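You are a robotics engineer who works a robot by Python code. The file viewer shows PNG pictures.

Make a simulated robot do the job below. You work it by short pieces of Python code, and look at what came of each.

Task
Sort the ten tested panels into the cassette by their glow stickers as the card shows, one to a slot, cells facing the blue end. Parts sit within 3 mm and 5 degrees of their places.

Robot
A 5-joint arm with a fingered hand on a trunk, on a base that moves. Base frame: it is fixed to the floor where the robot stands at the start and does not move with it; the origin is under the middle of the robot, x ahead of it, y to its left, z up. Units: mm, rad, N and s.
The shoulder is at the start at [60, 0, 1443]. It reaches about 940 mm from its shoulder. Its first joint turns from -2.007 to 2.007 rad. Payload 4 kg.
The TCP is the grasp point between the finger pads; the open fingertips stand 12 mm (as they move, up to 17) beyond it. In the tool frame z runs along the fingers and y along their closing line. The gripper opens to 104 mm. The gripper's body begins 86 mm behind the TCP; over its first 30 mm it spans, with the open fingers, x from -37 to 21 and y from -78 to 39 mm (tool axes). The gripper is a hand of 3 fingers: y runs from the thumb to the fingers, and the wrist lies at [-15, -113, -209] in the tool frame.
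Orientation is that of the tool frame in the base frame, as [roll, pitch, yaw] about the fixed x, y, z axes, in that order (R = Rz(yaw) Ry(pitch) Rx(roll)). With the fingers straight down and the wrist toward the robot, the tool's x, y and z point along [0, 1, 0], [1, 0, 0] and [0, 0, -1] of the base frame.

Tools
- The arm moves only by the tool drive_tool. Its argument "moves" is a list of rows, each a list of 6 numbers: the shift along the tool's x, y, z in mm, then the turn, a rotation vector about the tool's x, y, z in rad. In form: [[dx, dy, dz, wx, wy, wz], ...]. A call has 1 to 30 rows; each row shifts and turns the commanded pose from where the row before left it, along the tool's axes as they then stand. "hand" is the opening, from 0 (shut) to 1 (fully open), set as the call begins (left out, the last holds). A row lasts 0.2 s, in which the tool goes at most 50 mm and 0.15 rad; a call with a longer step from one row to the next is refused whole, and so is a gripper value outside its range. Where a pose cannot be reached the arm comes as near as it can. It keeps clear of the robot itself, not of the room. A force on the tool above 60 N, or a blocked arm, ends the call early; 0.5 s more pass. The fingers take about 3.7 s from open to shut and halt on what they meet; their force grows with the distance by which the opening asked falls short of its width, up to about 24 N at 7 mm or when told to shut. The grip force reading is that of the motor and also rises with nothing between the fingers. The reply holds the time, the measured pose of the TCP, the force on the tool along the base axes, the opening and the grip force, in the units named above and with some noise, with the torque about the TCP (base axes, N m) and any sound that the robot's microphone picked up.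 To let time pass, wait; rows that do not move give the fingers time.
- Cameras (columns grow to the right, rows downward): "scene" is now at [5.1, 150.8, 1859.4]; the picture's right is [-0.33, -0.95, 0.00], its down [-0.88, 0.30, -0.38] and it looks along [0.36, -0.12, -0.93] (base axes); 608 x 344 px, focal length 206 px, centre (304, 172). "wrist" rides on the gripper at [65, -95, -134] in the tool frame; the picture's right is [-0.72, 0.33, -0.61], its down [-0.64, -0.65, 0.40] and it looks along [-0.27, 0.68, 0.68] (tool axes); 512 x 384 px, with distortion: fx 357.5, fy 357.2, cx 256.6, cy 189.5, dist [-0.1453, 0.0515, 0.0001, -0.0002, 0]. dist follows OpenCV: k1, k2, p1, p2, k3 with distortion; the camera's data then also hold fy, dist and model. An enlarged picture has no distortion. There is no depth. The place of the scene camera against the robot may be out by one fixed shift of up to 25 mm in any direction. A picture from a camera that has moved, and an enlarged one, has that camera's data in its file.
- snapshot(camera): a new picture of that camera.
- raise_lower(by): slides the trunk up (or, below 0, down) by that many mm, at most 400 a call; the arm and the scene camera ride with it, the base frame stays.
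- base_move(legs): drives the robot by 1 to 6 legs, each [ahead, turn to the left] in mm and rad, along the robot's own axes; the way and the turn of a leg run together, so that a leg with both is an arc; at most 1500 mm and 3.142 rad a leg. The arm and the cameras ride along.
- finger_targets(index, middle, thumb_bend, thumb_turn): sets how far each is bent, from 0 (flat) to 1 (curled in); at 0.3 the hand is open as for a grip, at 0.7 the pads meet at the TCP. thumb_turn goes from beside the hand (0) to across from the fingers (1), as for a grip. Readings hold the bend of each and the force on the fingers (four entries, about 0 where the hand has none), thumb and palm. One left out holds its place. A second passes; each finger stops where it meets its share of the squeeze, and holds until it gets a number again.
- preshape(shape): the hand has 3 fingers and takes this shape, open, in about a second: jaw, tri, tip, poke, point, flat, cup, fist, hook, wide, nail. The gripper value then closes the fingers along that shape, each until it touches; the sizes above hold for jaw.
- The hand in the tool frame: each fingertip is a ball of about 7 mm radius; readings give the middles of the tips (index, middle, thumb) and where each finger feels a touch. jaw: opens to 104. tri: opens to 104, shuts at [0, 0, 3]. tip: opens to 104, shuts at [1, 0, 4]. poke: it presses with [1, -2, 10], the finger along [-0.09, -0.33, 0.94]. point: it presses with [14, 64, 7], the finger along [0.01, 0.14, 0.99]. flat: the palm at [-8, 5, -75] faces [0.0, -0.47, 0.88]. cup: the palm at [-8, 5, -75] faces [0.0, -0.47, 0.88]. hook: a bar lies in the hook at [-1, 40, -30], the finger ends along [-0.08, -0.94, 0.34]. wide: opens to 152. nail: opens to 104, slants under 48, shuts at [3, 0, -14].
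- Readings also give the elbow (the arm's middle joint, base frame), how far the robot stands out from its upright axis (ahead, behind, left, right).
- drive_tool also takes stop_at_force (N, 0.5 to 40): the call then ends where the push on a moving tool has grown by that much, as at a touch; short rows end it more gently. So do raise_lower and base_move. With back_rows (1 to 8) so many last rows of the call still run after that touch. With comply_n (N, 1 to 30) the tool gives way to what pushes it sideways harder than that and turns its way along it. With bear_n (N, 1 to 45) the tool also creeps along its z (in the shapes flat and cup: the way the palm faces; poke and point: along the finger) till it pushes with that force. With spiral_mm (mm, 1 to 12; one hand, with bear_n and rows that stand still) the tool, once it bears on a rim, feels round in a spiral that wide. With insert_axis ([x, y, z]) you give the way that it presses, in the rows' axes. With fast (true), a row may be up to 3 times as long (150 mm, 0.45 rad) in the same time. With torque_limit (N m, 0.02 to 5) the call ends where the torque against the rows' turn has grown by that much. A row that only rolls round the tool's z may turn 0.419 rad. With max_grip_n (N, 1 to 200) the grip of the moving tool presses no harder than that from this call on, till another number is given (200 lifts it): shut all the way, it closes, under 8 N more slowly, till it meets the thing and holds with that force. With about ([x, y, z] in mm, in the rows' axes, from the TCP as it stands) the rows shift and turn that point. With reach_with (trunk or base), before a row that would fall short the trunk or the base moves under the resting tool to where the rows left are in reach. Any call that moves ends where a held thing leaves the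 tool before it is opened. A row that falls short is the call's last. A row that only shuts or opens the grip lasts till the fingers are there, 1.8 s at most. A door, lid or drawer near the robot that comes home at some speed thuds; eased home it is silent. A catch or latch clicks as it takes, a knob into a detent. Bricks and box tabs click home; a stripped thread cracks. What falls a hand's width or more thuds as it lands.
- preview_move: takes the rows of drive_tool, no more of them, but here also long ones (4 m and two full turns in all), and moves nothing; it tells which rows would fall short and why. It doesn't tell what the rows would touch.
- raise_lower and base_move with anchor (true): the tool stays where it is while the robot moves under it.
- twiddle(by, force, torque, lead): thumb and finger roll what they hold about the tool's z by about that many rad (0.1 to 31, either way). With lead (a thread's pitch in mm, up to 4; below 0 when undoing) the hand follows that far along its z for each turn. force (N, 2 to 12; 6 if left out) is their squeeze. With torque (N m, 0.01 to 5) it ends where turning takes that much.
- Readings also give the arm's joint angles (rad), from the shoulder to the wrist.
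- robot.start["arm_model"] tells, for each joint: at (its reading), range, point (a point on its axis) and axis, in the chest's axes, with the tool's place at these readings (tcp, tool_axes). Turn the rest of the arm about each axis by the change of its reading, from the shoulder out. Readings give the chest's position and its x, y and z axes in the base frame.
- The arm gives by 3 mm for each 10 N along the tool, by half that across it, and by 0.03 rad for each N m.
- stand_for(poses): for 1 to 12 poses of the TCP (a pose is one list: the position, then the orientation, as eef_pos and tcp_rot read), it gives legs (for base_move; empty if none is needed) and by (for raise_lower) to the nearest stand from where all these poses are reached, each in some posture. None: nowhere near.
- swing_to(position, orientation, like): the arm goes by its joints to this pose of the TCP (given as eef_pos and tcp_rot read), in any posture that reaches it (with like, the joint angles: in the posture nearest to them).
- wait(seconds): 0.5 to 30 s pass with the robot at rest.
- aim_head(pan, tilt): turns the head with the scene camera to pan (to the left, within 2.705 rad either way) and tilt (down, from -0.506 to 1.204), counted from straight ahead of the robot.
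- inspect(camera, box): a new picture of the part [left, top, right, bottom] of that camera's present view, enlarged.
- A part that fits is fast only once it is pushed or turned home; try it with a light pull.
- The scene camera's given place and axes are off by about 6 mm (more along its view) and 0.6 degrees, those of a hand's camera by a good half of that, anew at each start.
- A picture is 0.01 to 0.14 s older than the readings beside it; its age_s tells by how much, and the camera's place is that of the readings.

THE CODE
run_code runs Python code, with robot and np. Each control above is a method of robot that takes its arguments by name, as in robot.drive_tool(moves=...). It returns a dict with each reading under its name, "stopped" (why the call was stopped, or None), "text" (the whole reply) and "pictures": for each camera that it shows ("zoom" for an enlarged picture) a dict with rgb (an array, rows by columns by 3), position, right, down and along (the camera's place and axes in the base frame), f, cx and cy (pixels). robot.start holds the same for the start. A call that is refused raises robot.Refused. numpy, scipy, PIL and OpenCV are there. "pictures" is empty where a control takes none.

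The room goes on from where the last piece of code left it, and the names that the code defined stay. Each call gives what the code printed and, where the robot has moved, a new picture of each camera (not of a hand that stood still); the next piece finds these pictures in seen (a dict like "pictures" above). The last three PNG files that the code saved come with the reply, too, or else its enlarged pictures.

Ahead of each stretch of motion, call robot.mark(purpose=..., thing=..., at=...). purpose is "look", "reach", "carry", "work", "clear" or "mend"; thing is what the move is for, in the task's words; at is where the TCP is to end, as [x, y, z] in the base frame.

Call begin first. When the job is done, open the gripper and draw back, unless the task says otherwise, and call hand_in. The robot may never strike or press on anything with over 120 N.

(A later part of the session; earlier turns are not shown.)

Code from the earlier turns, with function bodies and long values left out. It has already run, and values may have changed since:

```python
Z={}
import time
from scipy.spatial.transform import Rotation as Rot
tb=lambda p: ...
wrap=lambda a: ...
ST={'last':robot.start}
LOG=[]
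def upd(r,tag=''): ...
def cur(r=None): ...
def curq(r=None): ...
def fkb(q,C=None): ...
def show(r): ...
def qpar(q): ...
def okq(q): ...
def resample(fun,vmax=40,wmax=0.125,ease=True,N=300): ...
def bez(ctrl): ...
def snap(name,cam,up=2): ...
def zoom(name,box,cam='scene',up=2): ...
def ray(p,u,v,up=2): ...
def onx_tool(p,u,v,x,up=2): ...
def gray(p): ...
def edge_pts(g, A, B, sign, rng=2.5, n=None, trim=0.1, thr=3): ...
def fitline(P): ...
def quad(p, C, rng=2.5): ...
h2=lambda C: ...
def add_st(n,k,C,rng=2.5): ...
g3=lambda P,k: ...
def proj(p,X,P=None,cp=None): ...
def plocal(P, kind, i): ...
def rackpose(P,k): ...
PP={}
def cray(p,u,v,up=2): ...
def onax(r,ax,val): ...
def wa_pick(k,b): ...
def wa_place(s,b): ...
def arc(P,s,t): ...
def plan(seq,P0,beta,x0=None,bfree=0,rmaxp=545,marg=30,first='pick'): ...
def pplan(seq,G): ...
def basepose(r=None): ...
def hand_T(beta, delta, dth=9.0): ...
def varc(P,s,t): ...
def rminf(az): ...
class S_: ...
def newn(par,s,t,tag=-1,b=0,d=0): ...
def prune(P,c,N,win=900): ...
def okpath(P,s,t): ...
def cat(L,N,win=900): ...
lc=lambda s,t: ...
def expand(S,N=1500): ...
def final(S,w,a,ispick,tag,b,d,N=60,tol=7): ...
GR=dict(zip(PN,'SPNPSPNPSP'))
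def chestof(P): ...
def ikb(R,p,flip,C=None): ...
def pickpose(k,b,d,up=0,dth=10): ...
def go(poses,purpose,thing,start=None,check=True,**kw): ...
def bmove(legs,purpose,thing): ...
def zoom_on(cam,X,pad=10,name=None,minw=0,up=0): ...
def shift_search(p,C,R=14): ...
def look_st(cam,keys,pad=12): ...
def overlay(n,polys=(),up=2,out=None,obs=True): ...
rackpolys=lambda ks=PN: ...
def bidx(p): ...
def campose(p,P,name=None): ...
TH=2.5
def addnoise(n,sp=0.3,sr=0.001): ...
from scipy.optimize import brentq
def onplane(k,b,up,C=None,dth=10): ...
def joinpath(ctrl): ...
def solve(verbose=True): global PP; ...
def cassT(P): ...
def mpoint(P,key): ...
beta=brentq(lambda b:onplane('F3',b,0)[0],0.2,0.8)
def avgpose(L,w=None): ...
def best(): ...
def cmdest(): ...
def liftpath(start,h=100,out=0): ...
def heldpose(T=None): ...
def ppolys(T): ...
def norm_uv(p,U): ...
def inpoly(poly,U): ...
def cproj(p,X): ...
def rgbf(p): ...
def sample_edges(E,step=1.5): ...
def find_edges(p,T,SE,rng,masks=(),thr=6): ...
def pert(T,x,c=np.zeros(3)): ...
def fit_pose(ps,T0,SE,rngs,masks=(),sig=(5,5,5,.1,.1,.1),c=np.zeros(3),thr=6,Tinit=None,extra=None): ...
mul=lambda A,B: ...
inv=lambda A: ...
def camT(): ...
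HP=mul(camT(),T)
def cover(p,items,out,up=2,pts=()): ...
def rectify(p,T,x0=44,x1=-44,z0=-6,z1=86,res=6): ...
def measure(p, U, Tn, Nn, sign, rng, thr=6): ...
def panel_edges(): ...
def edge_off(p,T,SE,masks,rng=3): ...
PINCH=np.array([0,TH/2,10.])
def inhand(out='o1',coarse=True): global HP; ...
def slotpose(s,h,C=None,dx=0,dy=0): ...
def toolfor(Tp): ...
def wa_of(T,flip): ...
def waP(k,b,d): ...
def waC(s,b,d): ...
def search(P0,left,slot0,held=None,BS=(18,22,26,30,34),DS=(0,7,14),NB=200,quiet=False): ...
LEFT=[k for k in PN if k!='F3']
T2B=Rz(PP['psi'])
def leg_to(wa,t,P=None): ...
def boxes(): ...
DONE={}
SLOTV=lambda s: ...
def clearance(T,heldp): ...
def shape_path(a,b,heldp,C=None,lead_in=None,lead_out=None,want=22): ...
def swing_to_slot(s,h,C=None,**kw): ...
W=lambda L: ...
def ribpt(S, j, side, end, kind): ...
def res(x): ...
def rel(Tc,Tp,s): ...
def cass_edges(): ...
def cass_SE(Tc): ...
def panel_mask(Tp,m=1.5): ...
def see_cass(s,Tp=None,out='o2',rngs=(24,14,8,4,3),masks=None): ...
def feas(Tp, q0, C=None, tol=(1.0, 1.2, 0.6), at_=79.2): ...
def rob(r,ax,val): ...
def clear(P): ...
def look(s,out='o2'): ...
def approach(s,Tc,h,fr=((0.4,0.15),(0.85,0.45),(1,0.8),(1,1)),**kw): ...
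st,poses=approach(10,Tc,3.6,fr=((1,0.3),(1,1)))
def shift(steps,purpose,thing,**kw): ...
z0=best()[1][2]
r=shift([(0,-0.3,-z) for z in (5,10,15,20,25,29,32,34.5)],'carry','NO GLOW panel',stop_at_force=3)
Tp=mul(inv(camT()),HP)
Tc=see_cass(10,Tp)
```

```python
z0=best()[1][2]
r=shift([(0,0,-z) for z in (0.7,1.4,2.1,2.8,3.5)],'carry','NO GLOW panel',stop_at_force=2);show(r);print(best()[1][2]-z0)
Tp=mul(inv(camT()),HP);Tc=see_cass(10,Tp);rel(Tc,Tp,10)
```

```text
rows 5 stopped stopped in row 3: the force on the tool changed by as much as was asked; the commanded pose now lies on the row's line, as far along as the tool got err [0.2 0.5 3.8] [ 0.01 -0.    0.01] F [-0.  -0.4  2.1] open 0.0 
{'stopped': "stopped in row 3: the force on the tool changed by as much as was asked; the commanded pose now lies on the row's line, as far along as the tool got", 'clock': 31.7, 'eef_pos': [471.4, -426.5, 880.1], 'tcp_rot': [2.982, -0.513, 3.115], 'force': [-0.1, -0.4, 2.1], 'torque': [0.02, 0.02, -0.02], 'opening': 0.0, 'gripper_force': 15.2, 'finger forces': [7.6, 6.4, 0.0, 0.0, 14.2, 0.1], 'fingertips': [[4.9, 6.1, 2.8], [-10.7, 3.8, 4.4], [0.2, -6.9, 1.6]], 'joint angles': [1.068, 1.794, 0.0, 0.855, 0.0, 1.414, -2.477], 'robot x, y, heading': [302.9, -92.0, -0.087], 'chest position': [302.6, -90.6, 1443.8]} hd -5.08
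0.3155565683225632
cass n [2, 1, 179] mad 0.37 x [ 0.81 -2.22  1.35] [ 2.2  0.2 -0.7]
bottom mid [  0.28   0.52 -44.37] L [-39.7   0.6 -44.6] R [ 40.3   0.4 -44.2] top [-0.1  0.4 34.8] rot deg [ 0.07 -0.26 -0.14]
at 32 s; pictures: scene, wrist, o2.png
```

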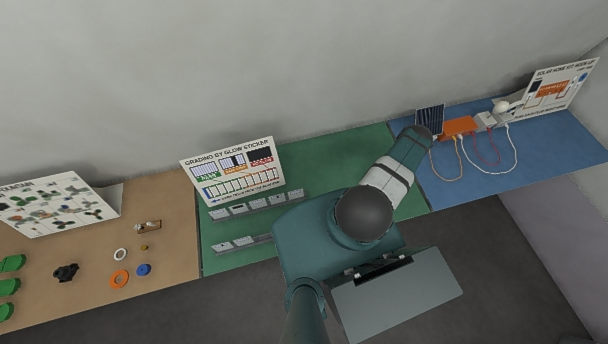

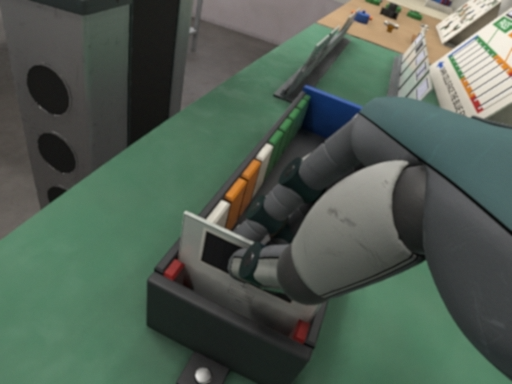

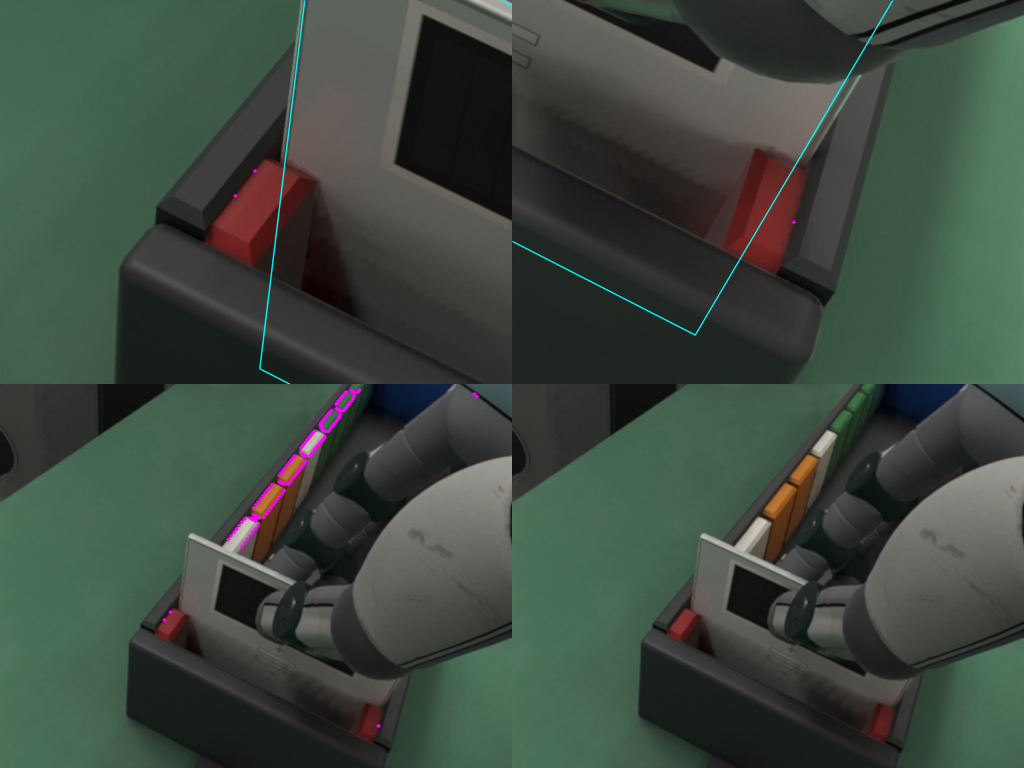

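```python
def tool_ray(p,u,v):
    d=np.r_[norm_uv(p,h2((u,v))),1];R,o=camT();return o,R@d
def tool_onx(p,u,v,x):
    o,d=tool_ray(p,u,v);return (o+d*(x-o[0])/d[0]).round(1)
for x in (8,10,12):print([tool_onx(Z['wz14'],*uv,x) for uv in [(512,278),(552,193),(478,368),(464,335),(569,225)]])
robot.mark(purpose='clear',thing='NO GLOW panel',at=ST['last']['eef_pos'])
r=upd(robot.drive_tool(moves=[[0]*6],hand=0.085),'open');show(r)
DONE[10]='F3'
n=zoom_on('wrist',ppolys(heldpose())[0][0],14,up=2);print(n)
```

```text
[array([  8. , -15.1, -13.8]), array([  8. ,  -5.5, -14.4]), array([  8. , -24.9, -14.7]), array([  8. , -19.9,  -9.6]), array([  8. , -11.4, -19.9])]
[array([ 10. , -18. , -17.9]), array([ 10. ,  -8.7, -18.5]), array([ 10. , -27.5, -18.8]), array([ 10. , -22.7, -13.9]), array([ 10. , -14.4, -23.9])]
[array([ 12. , -20.9, -22.1]), array([ 12. , -12. , -22.6]), array([ 12. , -30.1, -22.9]), array([ 12. , -25.4, -18.1]), array([ 12. , -17.5, -27.8])]
{'stopped': None, 'clock': 32.9, 'eef_pos': [471.3, -426.6, 879.8], 'tcp_rot': [2.982, -0.513, 3.115], 'force': [-0.2, -0.1, 0.1], 'torque': [0.03, 0.02, 0.01], 'opening': 9.3, 'gripper_force': 0.0, 'finger forces': [0.2, 0.0, 0.0, 0.1, 0.1, 0.0], 'fingertips': [[6.1, 10.8, 4.3], [-11.9, 11.5, 3.9], [-0.4, -11.7, 3.2]], 'joint angles': [1.068, 1.794, 0.0, 0.855, 0.0, 1.414, -2.477], 'robot x, y, heading': [302.9, -92.0, -0.087], 'chest position': [302.7, -90.8, 1443.8]} hd -5.08
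wz83
at 33 s; pictures: scene, wrist, wz83.png
```

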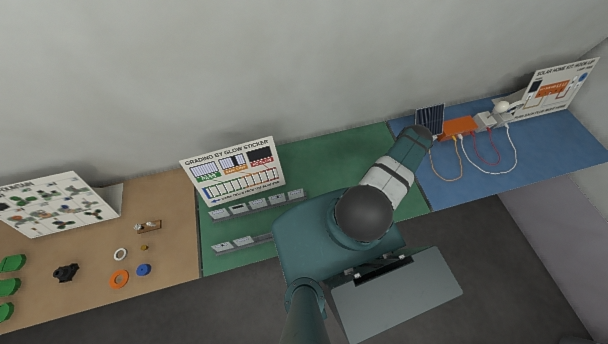

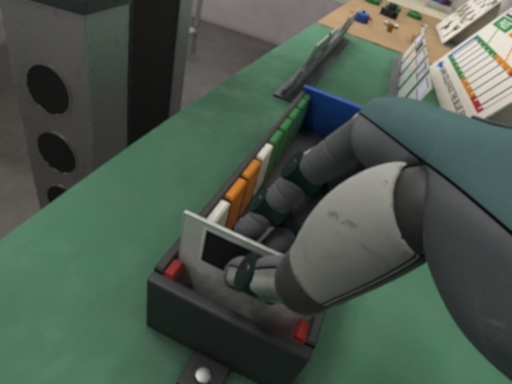

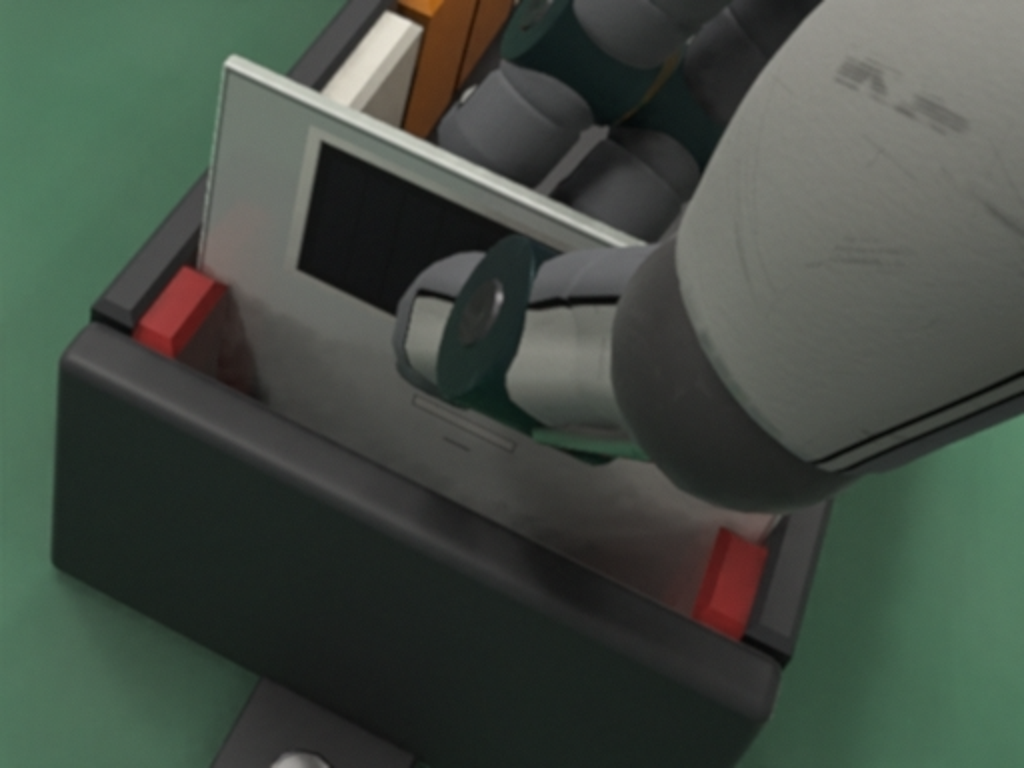

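```python
PP['cu']+=0.2;PP['cv']-=0.6;PP['cz']+=1.2;PP['cp']=30.0
sv=Rot.from_matrix(HP[0]@hand_T(beta,0,10)[0]).as_rotvec();print(np.degrees(sv));SVS=[sv]
SETTLE=Rot.from_rotvec(0.75*sv).as_matrix()
t0=time.time();PL=search(basepose(),LEFT,9,BS=(18,21,24,27,30,33),DS=(0,6,12));print(time.time()-t0)
```

```text
[ 4.522 -0.212  7.464]
cost 5750.676455596298
B2 leg -89 -10 P 225 -37 -5 b 30 d 0
9 leg 127 0 P 351 -48 -5 b 30 d 0
F5 leg -67 5 P 284 -45 -0 b 18 d 12
-1 leg -50 45 P 239 -63 45 
8 leg 153 -45 P 377 -7 -0 b 18 d 12
B4 leg 0 0 P 377 -7 -0 b 21 d 12
7 leg 0 0 P 377 -7 -0 b 21 d 12
F1 leg -315 -20 P 68 48 -20 b 33 d 0
6 leg 268 35 P 332 36 15 b 33 d 0
F4 leg -48 -5 P 285 26 10 b 21 d 12
-1 leg 0 30 P 285 26 40 
5 leg 100 -40 P 376 59 -0 b 21 d 12
B3 leg 0 0 P 376 59 -0 b 24 d 12
4 leg 0 0 P 376 59 -0 b 24 d 12
-1 leg -200 60 P 211 -36 60 
B5 leg -345 25 P 108 -362 85 b 18 d 6
-1 leg 200 15 P 99 -163 100 
3 leg 491 -90 P 353 199 10 b 18 d 6
F2 leg -59 0 P 295 189 10 b 27 d 0
2 leg 38 0 P 332 196 10 b 27 d 0
B1 leg 0 0 P 332 196 10 b 27 d 12
1 leg 0 0 P 332 196 10 b 27 d 12
97.29071998596191
at 33 s; pictures: none, as the robot has not moved
```

```python
NAME={'N':'NO GLOW panel','S':'DARK STRIP panel','P':'PASS panel'}
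def reach_path(k,b,C=None,stop=30,dth=10,q0=None):
    qh=ikb(*onplane(k,b,stop,C,dth)[1],False,C)[0];m=qpar(ikb(*onplane(k,b,stop+45,C,dth)[1],False,C)[0])
    print('delta %.1f'%onplane(k,b,0,C)[0],'q',np.degrees(qh).round(),qpar(qh)[1:3].round())
    return shape_path(qpar(curq() if q0 is None else q0),qpar(qh),False,C,lead_out=m)
r=shift([(0,0,z) for z in (5,18,34,44)],'clear','NO GLOW panel')
k='B2';beta=np.radians(29.5);leg=leg_to(waP(k,beta,0),np.radians(-10));print(leg)
r=bmove([leg],'reach',NAME[GR[k]])
beta=brentq(lambda b:onplane(k,b,0)[0],0.2,0.8);print(np.degrees(beta))
poses=reach_path(k,beta);print([tb(p).round().tolist() for R,p in poses])
r=go(poses,'reach',NAME[GR[k]],start=best(),hand=0.2)
n=zoom_on('wrist',[mpoint(PP,(k,'f',i)) for i in range(4)]+[cur()[1]+cur()[0]@[0,40,0]],25);overlay(n,rackpolys(),out='o1')
```

```text
rows 4 stopped None err [0.4 0.7 1.3] [-0.21 -0.05  0.1 ] F [-0.8  0.7  0. ] open 10.2 
(np.float64(-94.64389915866985), np.float64(-0.17453292519943295))
base stopped None at [220.5 -35.4] -5.14 off [1.2 1.1] -0.11 clock 35.8
29.539569859311445
delta 0.0 q [-50.  82.  91. -27.  58.] [ 423. -337.]
rows 24 clear [87, 76, 71, 72, 65, 61, 60, 59, 58, 57, 56, 59, 40, 21, 22, 28, 33, 31, 32, 35, 34, 26, 14, 2]
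[[394.0, -362.0, 927.0], [406.0, -344.0, 931.0], [423.0, -320.0, 935.0], [441.0, -297.0, 938.0], [459.0, -274.0, 941.0], [478.0, -251.0, 943.0], [498.0, -227.0, 944.0], [519.0, -200.0, 943.0], [541.0, -170.0, 942.0], [564.0, -137.0, 940.0], [586.0, -102.0, 938.0], [607.0, -65.0, 935.0], [624.0, -28.0, 933.0], [640.0, 11.0, 931.0], [653.0, 51.0, 930.0], [663.0, 91.0, 929.0], [670.0, 132.0, 929.0], [675.0, 174.0, 930.0], [676.0, 215.0, 930.0], [674.0, 257.0, 931.0], [669.0, 298.0, 930.0], [660.0, 339.0, 927.0], [651.0, 366.0, 920.0], [646.0, 372.0, 909.0]]
rows 24 stopped None err [-1.7 -1.   1.6] [ 0.1   0.01 -0.23] F [ 0.2 -1.   0.8] open 21.1
at 41 s; pictures: scene, wrist, o1.png
```

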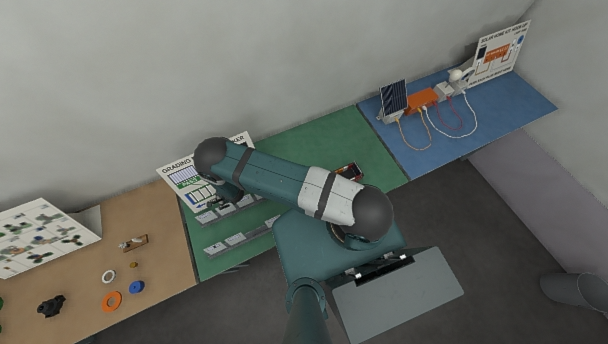

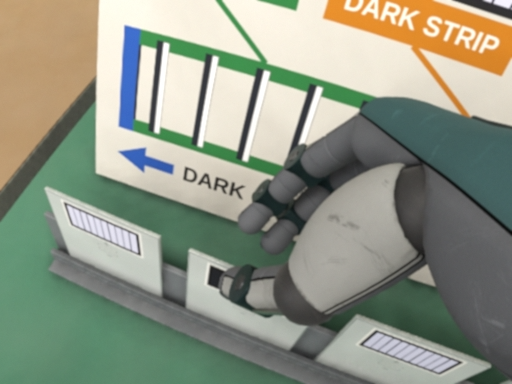

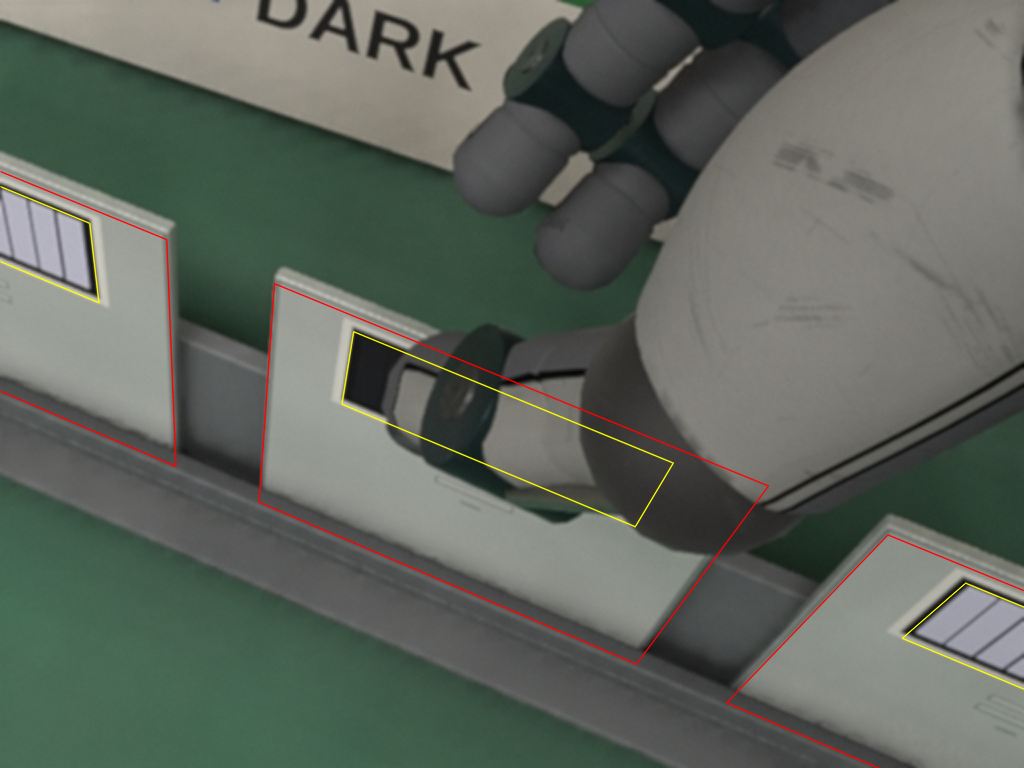

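```python
def pick(k,beta,grip=10,out=0,h=100,ups=(21,10,3,0),dth=10):
    global HP
    nm=NAME[GR[k]];dl=onplane(k,beta,0,None,dth)[0]
    r=go([onplane(k,beta,u,None,dth)[1] for u in ups],'reach',nm,start=best())
    r=upd(robot.drive_tool(moves=[[0]*6],hand=0,max_grip_n=grip),'grip');print(r['clock'],r['opening'],r['gripper_force'],r['finger forces'],r['fingertips'],r['force'])
    if r['finger forces'][4]<4: raise Exception('weak grip')
    f=liftpath(best(),h,out);poses=[f(t) for t in (0.04,0.13,0.28,0.5,0.75,0.92,1)]
    r=go(poses,'carry',nm,start=best());print(r['clock'],r['gripper_force'],r['finger forces'],r['fingertips'])
    HP=inv(hand_T(beta,dl,dth));HP=pert(HP,np.r_[0,-1,0,0.02,0,0.02],np.array([dl,1,dth]));ST['beta']=beta;ST['k']=k;LEFT.remove(k)
    global PINCH;PINCH=np.array([dl,TH/2,dth])
    T,_=inhand('o1');print('settle',np.degrees(Rot.from_matrix(HP[0]@hand_T(beta,0,10)[0]).as_rotvec()))
pick(k,beta)
```

```text
rows 4 stopped None err [ 0.   0.4 -0.3] [-0.14 -0.11  0.2 ] F [ 0.2 -0.3  1.1] open 21.1 
43.8 0.0 9.4 [4.4, 4.1, 0.0, 0.0, 8.2, 0.0] [[5.9, 4.2, 4.3], [-11.2, 4.0, 4.2], [0.6, -9.0, 3.1]] [-1.0, -0.3, -0.6]
rows 7 stopped None err [-0.5  0.1 -0. ] [ 0.03 -0.01 -0.02] F [-0.5 -0.5 -0.5] open 0.0 
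45.6 9.7 [5.1, 3.4, 0.0, 0.1, 8.4, 0.0] [[5.9, 4.2, 4.3], [-11.2, 4.0, 4.2], [0.6, -9.0, 3.1]]
inhand n 267 mad 0.11 tips [[6.2, 7.5, 8.2], [-8.6, 8.0, 16.8], [0.8, -5.5, 10.5]] normal [-0.037  0.999  0.037] beta 30.5
settle [ 2.15  -0.943  2.083]
at 46 s; pictures: scene, wrist, o1.png
```

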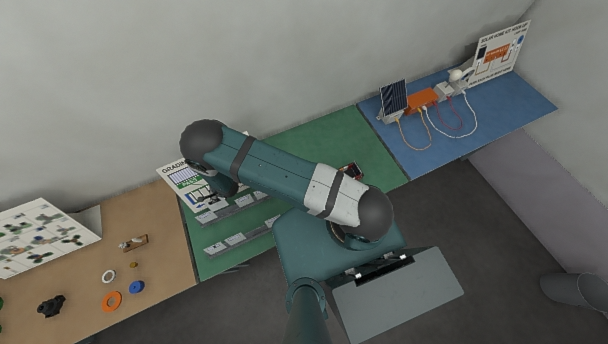

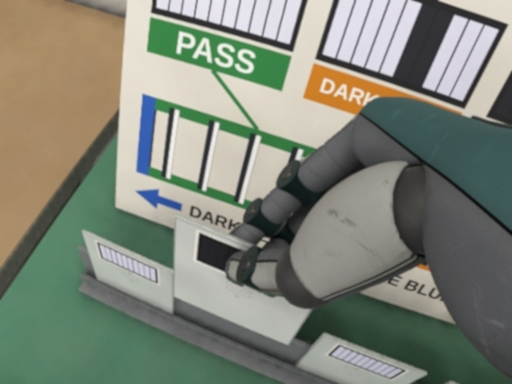

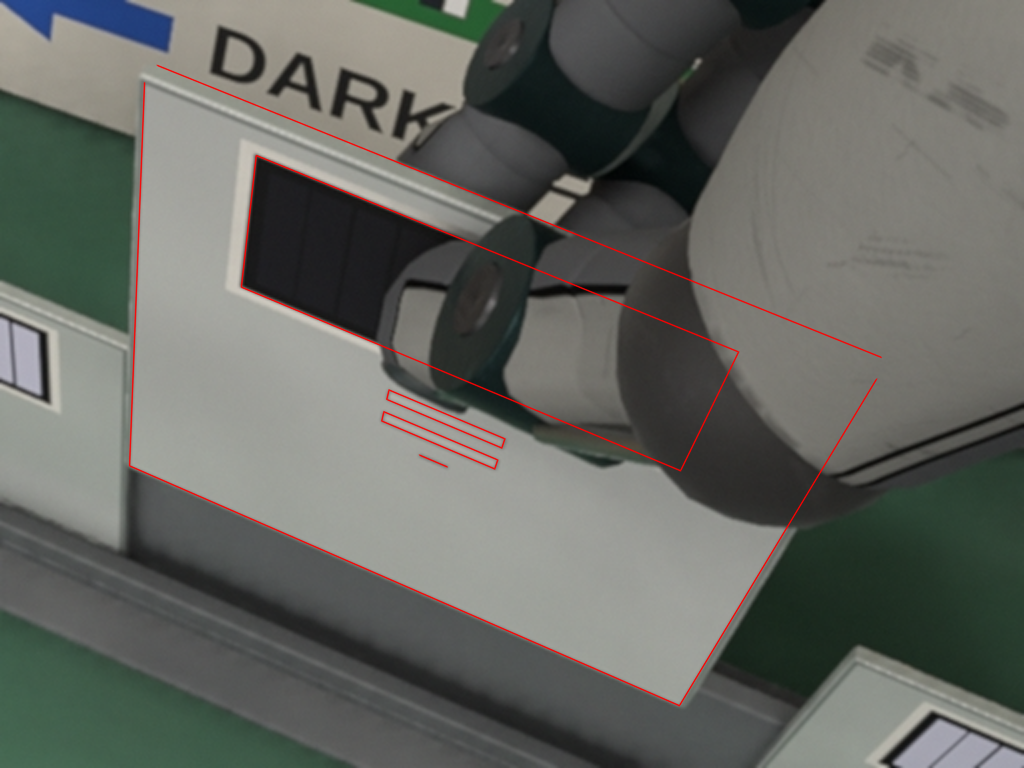

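```python
slot=9
leg=leg_to(wa_of(toolfor(slotpose(slot,0)),True),0.0);P1=arc(basepose(),*leg);print(leg,P1,clear(P1).min())
def swing_before_base(slot,P1,h=48):
    q,lat=ikb(*toolfor(slotpose(slot,h)),True,chestof(P1));b=qpar(q);print('q',np.degrees(q).round(),b[1:3].round())
    return shape_path(qpar(curq()),b,True),q
poses,q=swing_before_base(slot,P1);print([tb(p).round().tolist() for R,p in poses])
print('during base',[round(clearance(fkb(q,chestof(arc(basepose(),leg[0]*t,leg[1]*t))),True)) for t in np.linspace(0,1,8)])
r=go(poses,'carry',NAME[GR[k]],start=best());print(r['clock'],r['gripper_force'],r['finger forces'],r['fingertips'])
T,_=inhand('o1');print(leg_to(wa_of(toolfor(slotpose(slot,0)),True),0.0))
```

```text
(np.float64(138.36096181569025), 0.0) [358.369 -47.902  -0.09 ] 36.79984771533174
q [  52.   78.   91.   60. -138.] [ 445. -306.]
rows 25 clear [22, 22, 22, 29, 36, 35, 31, 30, 25, 17, 34, 45, 26, 22, 25, 28, 31, 37, 37, 35, 37, 45, 55, 61, 64]
[[654.0, 360.0, 981.0], [668.0, 335.0, 983.0], [685.0, 299.0, 984.0], [698.0, 260.0, 982.0], [706.0, 221.0, 979.0], [711.0, 181.0, 975.0], [712.0, 141.0, 971.0], [709.0, 101.0, 966.0], [703.0, 62.0, 961.0], [692.0, 23.0, 956.0], [678.0, -14.0, 952.0], [661.0, -51.0, 949.0], [640.0, -85.0, 946.0], [616.0, -118.0, 945.0], [590.0, -148.0, 945.0], [562.0, -174.0, 946.0], [535.0, -195.0, 947.0], [510.0, -213.0, 950.0], [487.0, -228.0, 953.0], [465.0, -241.0, 957.0], [447.0, -253.0, 961.0], [430.0, -264.0, 965.0], [416.0, -277.0, 968.0], [407.0, -287.0, 970.0], [403.0, -293.0, 971.0]]
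during base [64, 50, 41, 36, 34, 32, 31, 29]
rows 25 stopped None err [-0.7 -1.1 -0.1] [-0.25  0.05 -0.05] F [ 0.2  0.  -0.1] open 1.2 
51.2 10.4 [4.6, 3.6, 0.1, 0.0, 8.3, 0.0] [[5.0, 4.6, 2.5], [-10.8, 2.7, 3.4], [0.4, -7.5, 2.0]]
inhand n 283 mad 0.27 tips [[5.0, 7.2, 7.1], [-8.1, 6.9, 16.1], [0.4, -4.4, 10.6]] normal [-0.1    0.99   0.095] beta 30.9
(np.float64(139.80258463442894), 0.0)
at 51 s; pictures: scene, wrist, o1.png
```

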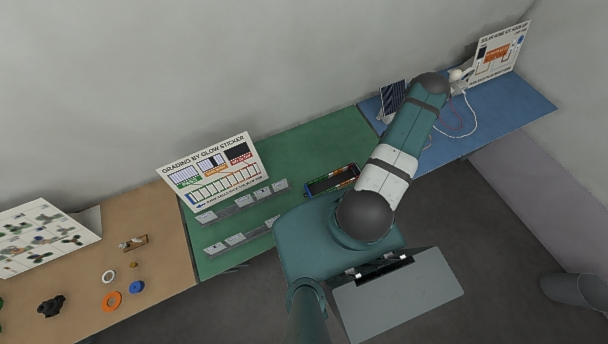

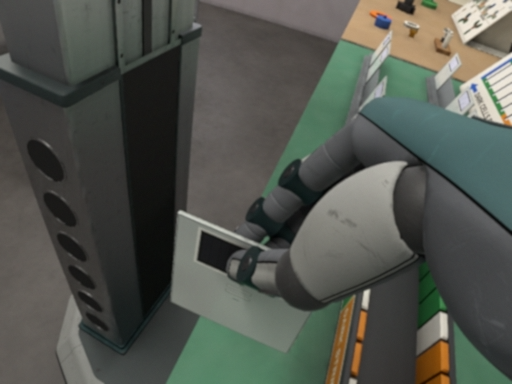

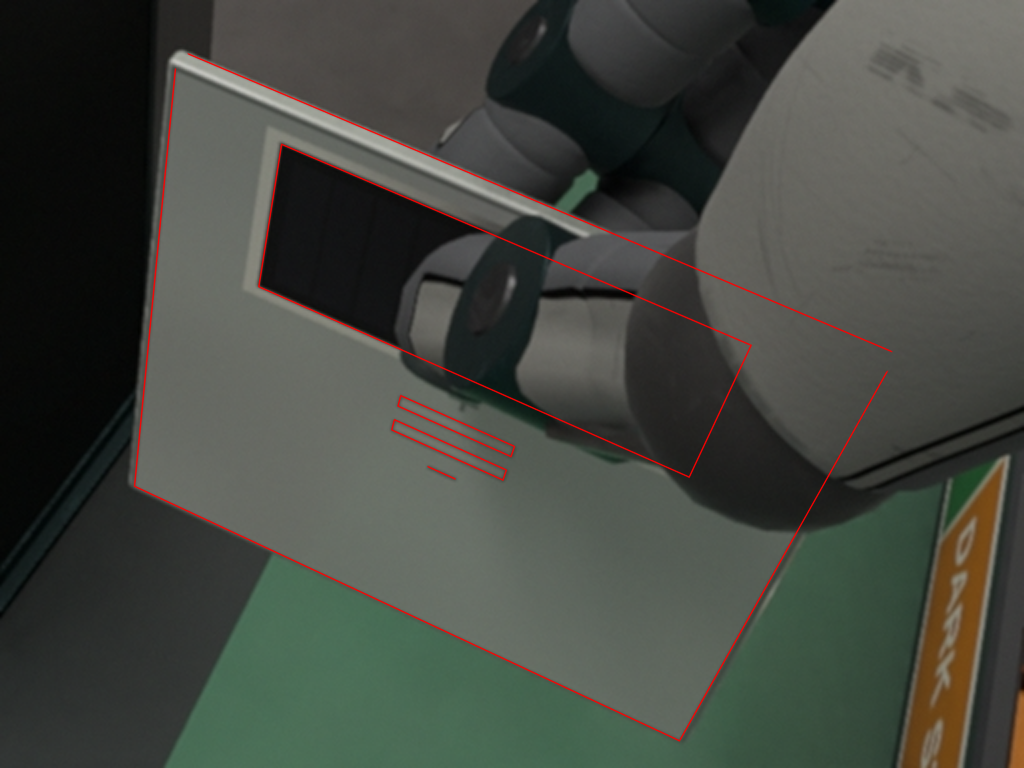

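```python
leg=leg_to(wa_of(toolfor(slotpose(slot,0)),True),np.radians(3));print(leg,clear(arc(basepose(),*leg)).min())
r=bmove([(leg[0]-1.5,leg[1])],'carry',NAME[GR[k]]);print(r['finger forces'])
Tp,Tc,c=look(slot)
st,poses=approach(slot,Tc,7,fr=((0.3,0.12),(0.75,0.45),(1,0.8),(1,1)))
```

```text
(np.float64(134.75618346056166), np.float64(0.05235987755982989)) 47.0045799605939
base stopped None at [350.8 -45. ] -2.23 off [-2.8 -0.7] -0.08 clock 53.1
[4.5, 3.3, 0.1, 0.0, 7.7, 0.0]
inhand n 285 mad 0.19 tips [[5.7, 7.8, 7.0], [-8.8, 7.7, 15.0], [0.4, -4.7, 11.2]] normal [-0.085  0.99   0.113] beta 29.2
cass n [45, 41, 158] mad 0.35 x [-0.56 -0.55 -1.  ] [ 0.  -0.4  1.9]
bottom mid [ 5.18  7.24 47.82] L [-34.8   5.5  49. ] R [45.1  9.  46.6] top [  7.2  14.6 126.7] rot deg [-5.29  1.58  2.6 ]
residual tilt [-1.27  2.48  1.74]
at 53 s; pictures: scene, wrist, o2.png
```

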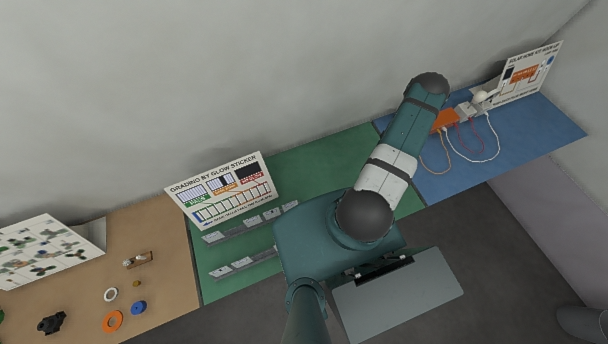

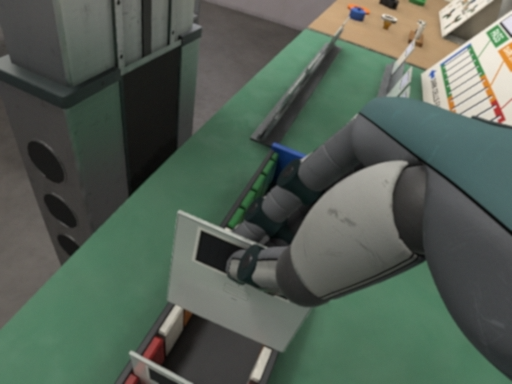

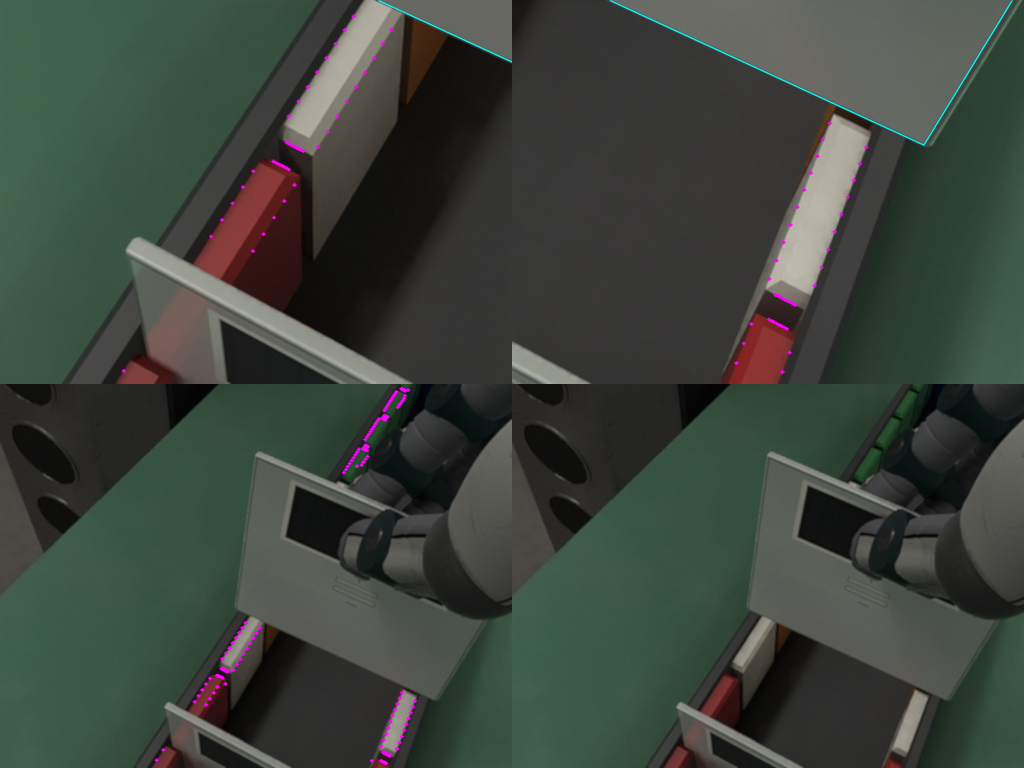

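```python
def trim_leg(slot,Tc,t=0.0):
    Cc=mul(mul(best(),camT()),Tc);return leg_to(wa_of(toolfor(slotpose(slot,0,Cc)),True),t)
leg=trim_leg(slot,Tc,np.radians(2));print(leg,clear(arc(basepose(),*leg)).min())
r=bmove([(leg[0]-3,leg[1])],'carry',NAME[GR[k]]);print(r['finger forces'],r['gripper_force'])
Tp,Tc,c=look(slot)
st,poses=approach(slot,Tc,7,fr=((0.3,0.12),(0.75,0.45),(1,0.8),(1,1)))
```

```text
(np.float64(17.52818763877697), np.float64(0.03490658503988659)) 38.12536081269997
base stopped None at [367.6 -45.5] -0.24 off [ 2.2 -0.2] -0.01 clock 54.2
[4.3, 4.1, 0.0, 0.1, 8.4, 0.1] 9.6
inhand n 289 mad 0.23 tips [[5.6, 7.8, 7.1], [-8.1, 7.8, 14.9], [-0.5, -5.0, 10.1]] normal [-0.081  0.99   0.112] beta 30.1
cass n [56, 63, 240] mad 0.34 x [-0.64 -0.31  0.49] [ 1.6 -4.3  0.9]
bottom mid [30.81 14.15 47.37] L [-9.  10.8 48.1] R [70.7 17.5 46.6] top [ 31.7  21.3 126.2] rot deg [-5.15  0.86  4.89]
residual tilt [ 0.04 -0.1  -0.06]
at 54 s; pictures: scene, wrist, o2.png
```

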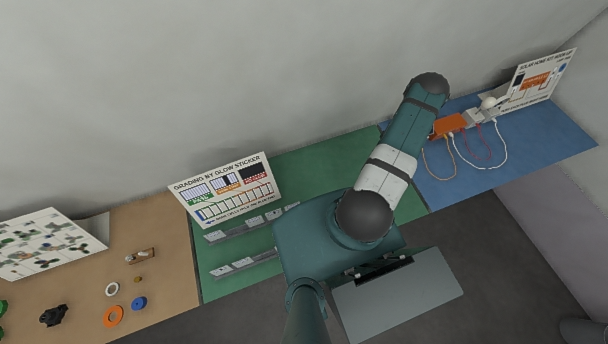

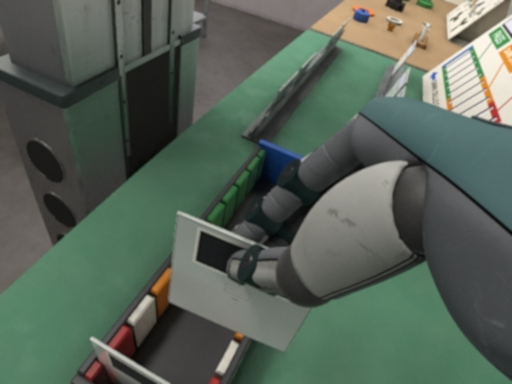

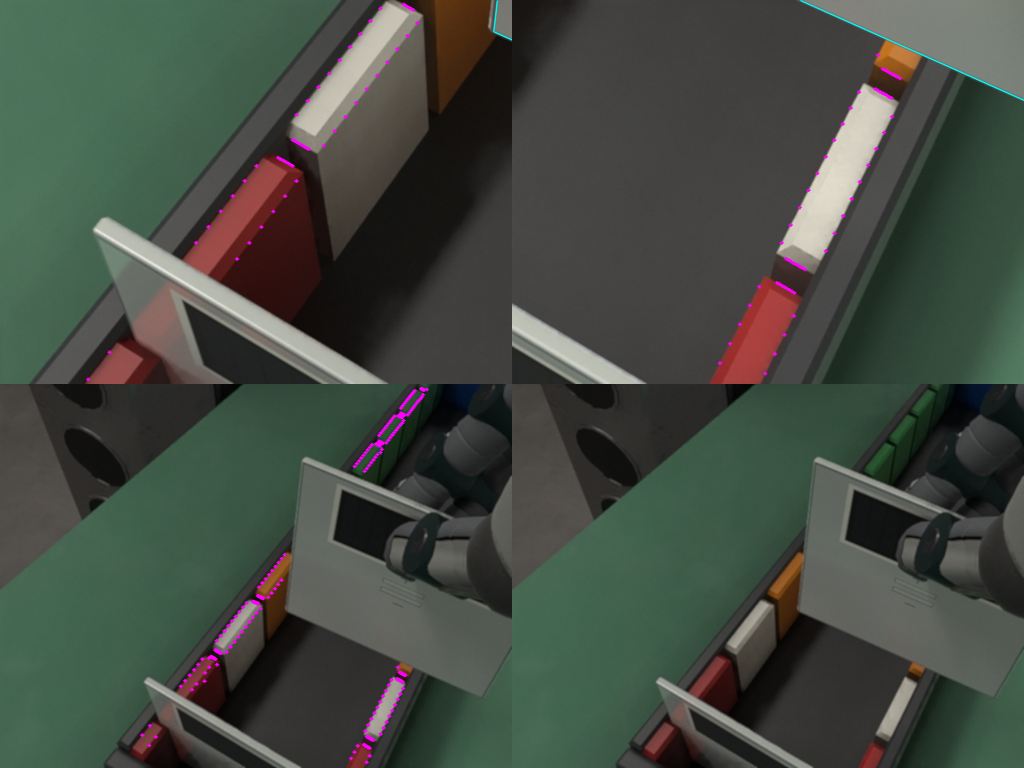

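```python
st,poses=approach(slot,Tc,6,fr=((0.25,0.12),(0.65,0.4),(0.95,0.7),(1,0.92),(1,1)))
r=go(poses,'carry',NAME[GR[k]],start=st);print(r['finger forces'],r['gripper_force'])
Tp,Tc,c=look(slot)
```

```text
residual tilt [ 0.04 -0.09 -0.06]
rows 5 stopped None err [-1.7  1.2 -1.3] [-0.12 -0.27  0.09] F [-0.1  0.1 -1. ] open 0.0 
[4.5, 3.9, 0.1, 0.0, 8.4, 0.0] 10.1
inhand n 287 mad 0.21 tips [[5.6, 7.9, 7.1], [-8.1, 7.9, 14.9], [-0.6, -4.9, 10.2]] normal [-0.082  0.99   0.111] beta 30.0
cass n [22, 21, 166] mad 0.28 x [-1.02 -0.48  0.62] [ 0.6 -2.  -0.1]
bottom mid [-0.33 -0.05  6.94] L [-40.3   0.    6.8] R [39.7 -0.1  7.1] top [-0.7  0.1 86.1] rot deg [-0.13 -0.25 -0.11]
at 56 s; pictures: scene, wrist, o2.png
```

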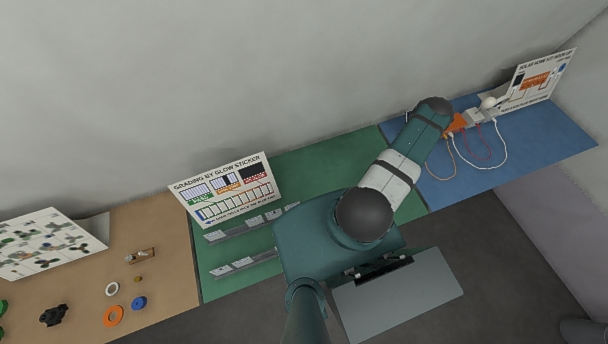

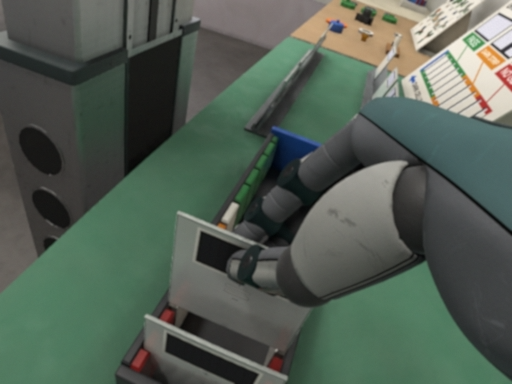

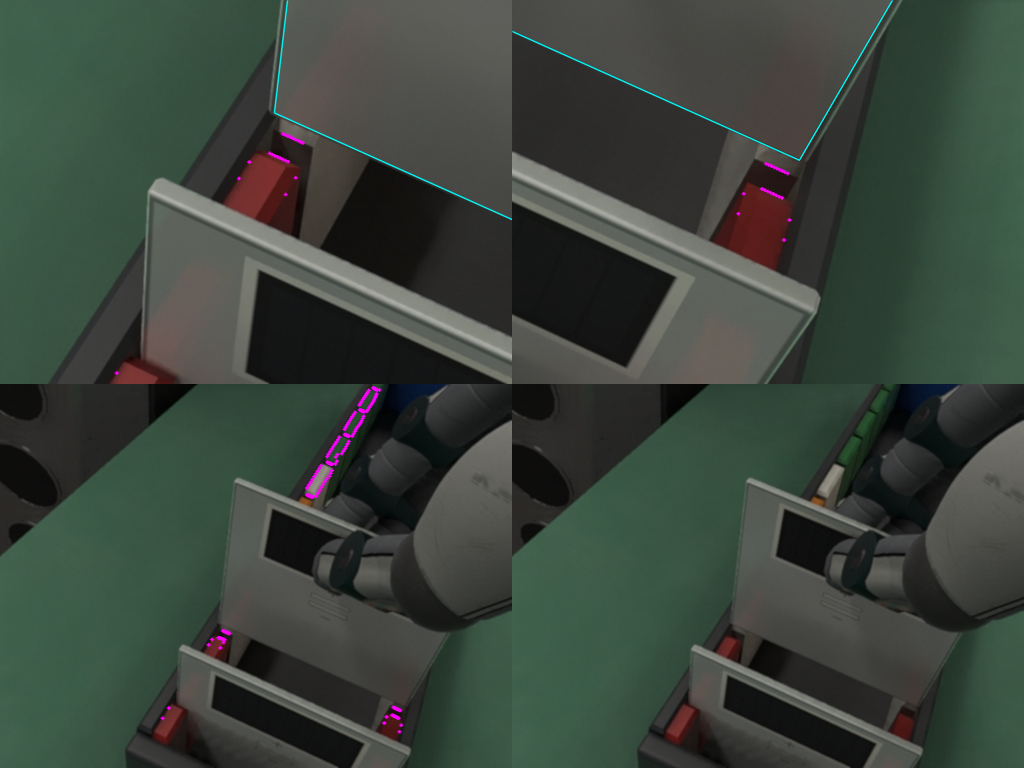

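```python
def thumb_gap(open_=0,dy=0,dz=0):
    Ti=inv(HP);ty=ST['last']['fingertips'][2][1]+7.1
    X=np.array([(x,-18.5+0.8*(ty-open_)+9.6*np.cos(a),-19+9.6*np.sin(a)) for x in (-10.5,0,10.5) for a in np.linspace(0,6.28,60)])@Ti[0].T+Ti[1]+[0,dy,-dz]
    return np.hypot(np.maximum(X[:,1]+27.5,0),np.maximum(-0.6-X[:,2],0)).min().round(1)
print('thumb gap',thumb_gap(),thumb_gap(4),thumb_gap(4,1.5,1))
def insert(slot,c,F=3,to=-44.0):
    D=c[2]-to;zs=[z for z in (2.5,5,8,11,15,20,25,30,35,40,45,50) if z<D-3]+[D-1.5,D]
    r=shift([(-c[0],-c[1]-0.1,-z) for z in zs],'carry',NAME[GR[ST['k']]],stop_at_force=F);print(r['finger forces'],r['gripper_force'])
    Tp=mul(inv(camT()),HP);Tc=see_cass(slot,Tp);return rel(Tc,Tp,slot)
c2=insert(slot,c)
```

```text
thumb gap 0.4 0.0 0.0
rows 13 stopped None err [-0.9 -0.1  2.2] [ 0.   -0.06 -0.1 ] F [ 1.5 -0.   0.1] open 0.7 
[4.6, 4.4, 0.2, 0.0, 8.4, 0.0] 10.3
cass n [0, 0, 182] mad 0.31 x [ 0.22 -1.07  0.43] [ 3.9  0.1 -0.5]
bottom mid [ -0.79   0.66 -44.64] L [-40.8   0.7 -45. ] R [ 39.2   0.6 -44.3] top [-1.5  0.9 34.6] rot deg [-0.14 -0.5  -0.12]
at 58 s; pictures: scene, wrist, o2.png
```

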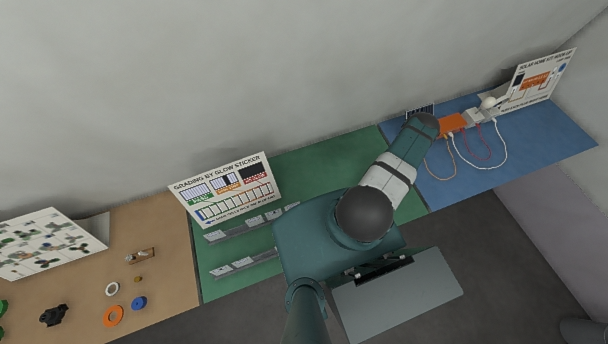

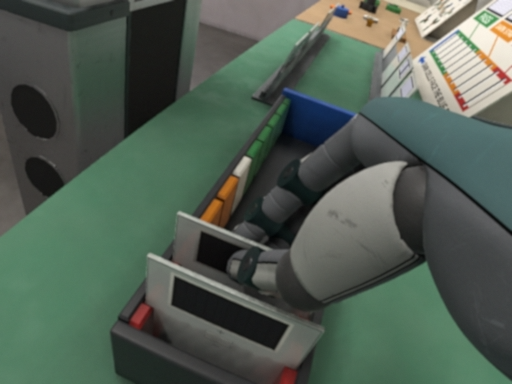

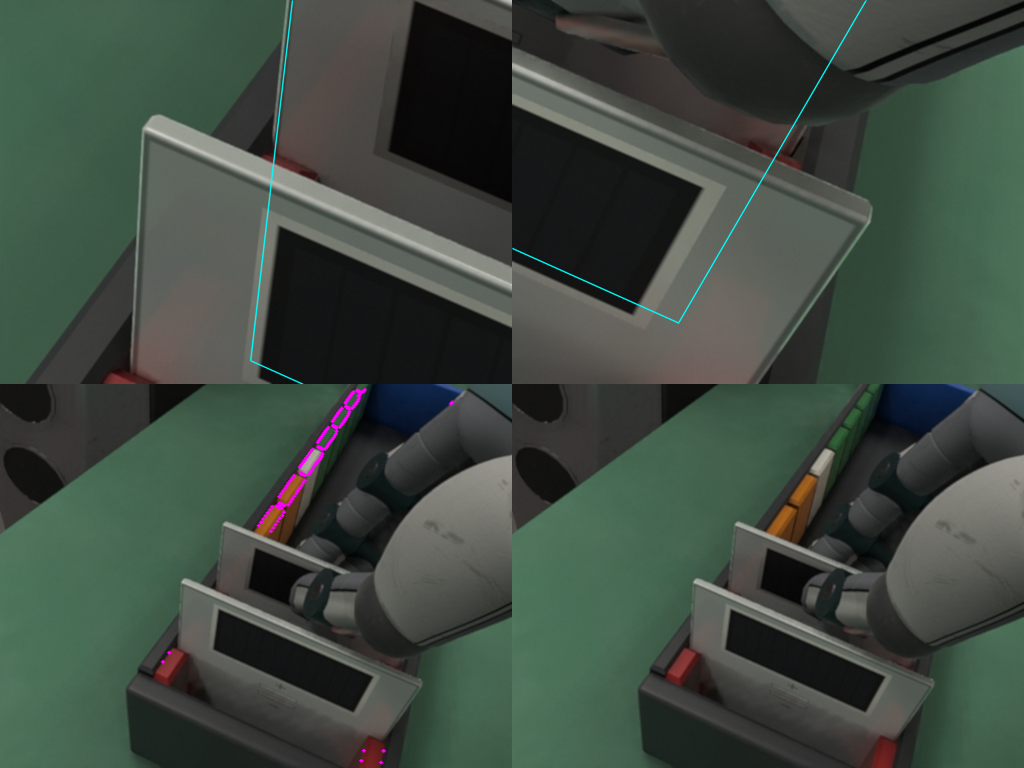

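```python
for tag,r in LOG:
    if tag in('open','w1'):print(r['bend'],r['fingertips'])
r=ST['last'];print(r['bend'],r['fingertips'],r.get('touch'))
robot.mark(purpose='clear',thing='NO GLOW panel',at=r['eef_pos'])
r=upd(robot.finger_targets(thumb_turn=1.0),'hold');print(r['clock'],r['bend'],r['fingertips'],r['finger forces'],r['gripper_force'],r['force'],r.get('touch'),r['shape'])
r=upd(robot.finger_targets(index=0.66,middle=0.66,thumb_bend=0.675),'open');print(r['clock'],r['stopped'],r['bend'],r['fingertips'],r['finger forces'],r['gripper_force'],r['force'],r.get('touch'))
Ti=inv(HP);print([(Ti[0]@t+Ti[1]).round(1).tolist() for t in r['fingertips']])
DONE[9]='B2'
n=zoom_on('wrist',ppolys(heldpose())[0][0],14,up=2);print(n)
```

```text
[0.59, 0.58, 0.58, 1.0] [[6.2, 22.5, 3.7], [-11.2, 24.0, 4.8], [0.2, -23.1, 3.5]]
[0.68, 0.66, 0.66, 1.0] [[6.1, 10.8, 4.3], [-11.9, 11.5, 3.9], [-0.4, -11.7, 3.2]]
[0.7, 0.71, 0.68, 1.0] [[5.6, 5.6, 3.6], [-11.0, 4.4, 3.6], [-0.2, -7.6, 1.7]] [[6.5, -0.1, 2.9], [-10.0, -1.1, 2.6], [-0.9, -2.5, 2.3]]
59.3 [0.7, 0.71, 0.69, 1.0] [[5.6, 5.6, 3.6], [-11.0, 4.4, 3.6], [1.1, -7.9, 2.0]] [4.5, 4.3, 0.0, 0.0, 8.4, 0.0] 8.4 [1.6, 0.5, -0.2] [[6.3, 0.7, 3.3], [-9.6, -1.0, 2.2], [-0.3, -3.9, 2.9]] fingers
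60.6 None [0.67, 0.67, 0.66, 1.0] [[5.9, 10.8, 4.1], [-10.8, 10.7, 4.3], [0.1, -10.7, 1.9]] [0.0, 0.0, 0.0, 0.1, 0.1, 0.0] 0.0 [-0.1, 0.0, -0.1] None
[[6.2, 13.1, 6.7], [-8.2, 14.4, 15.1], [-0.2, -8.0, 10.6]]
wz112
at 61 s; pictures: scene, wrist, wz112.png
```

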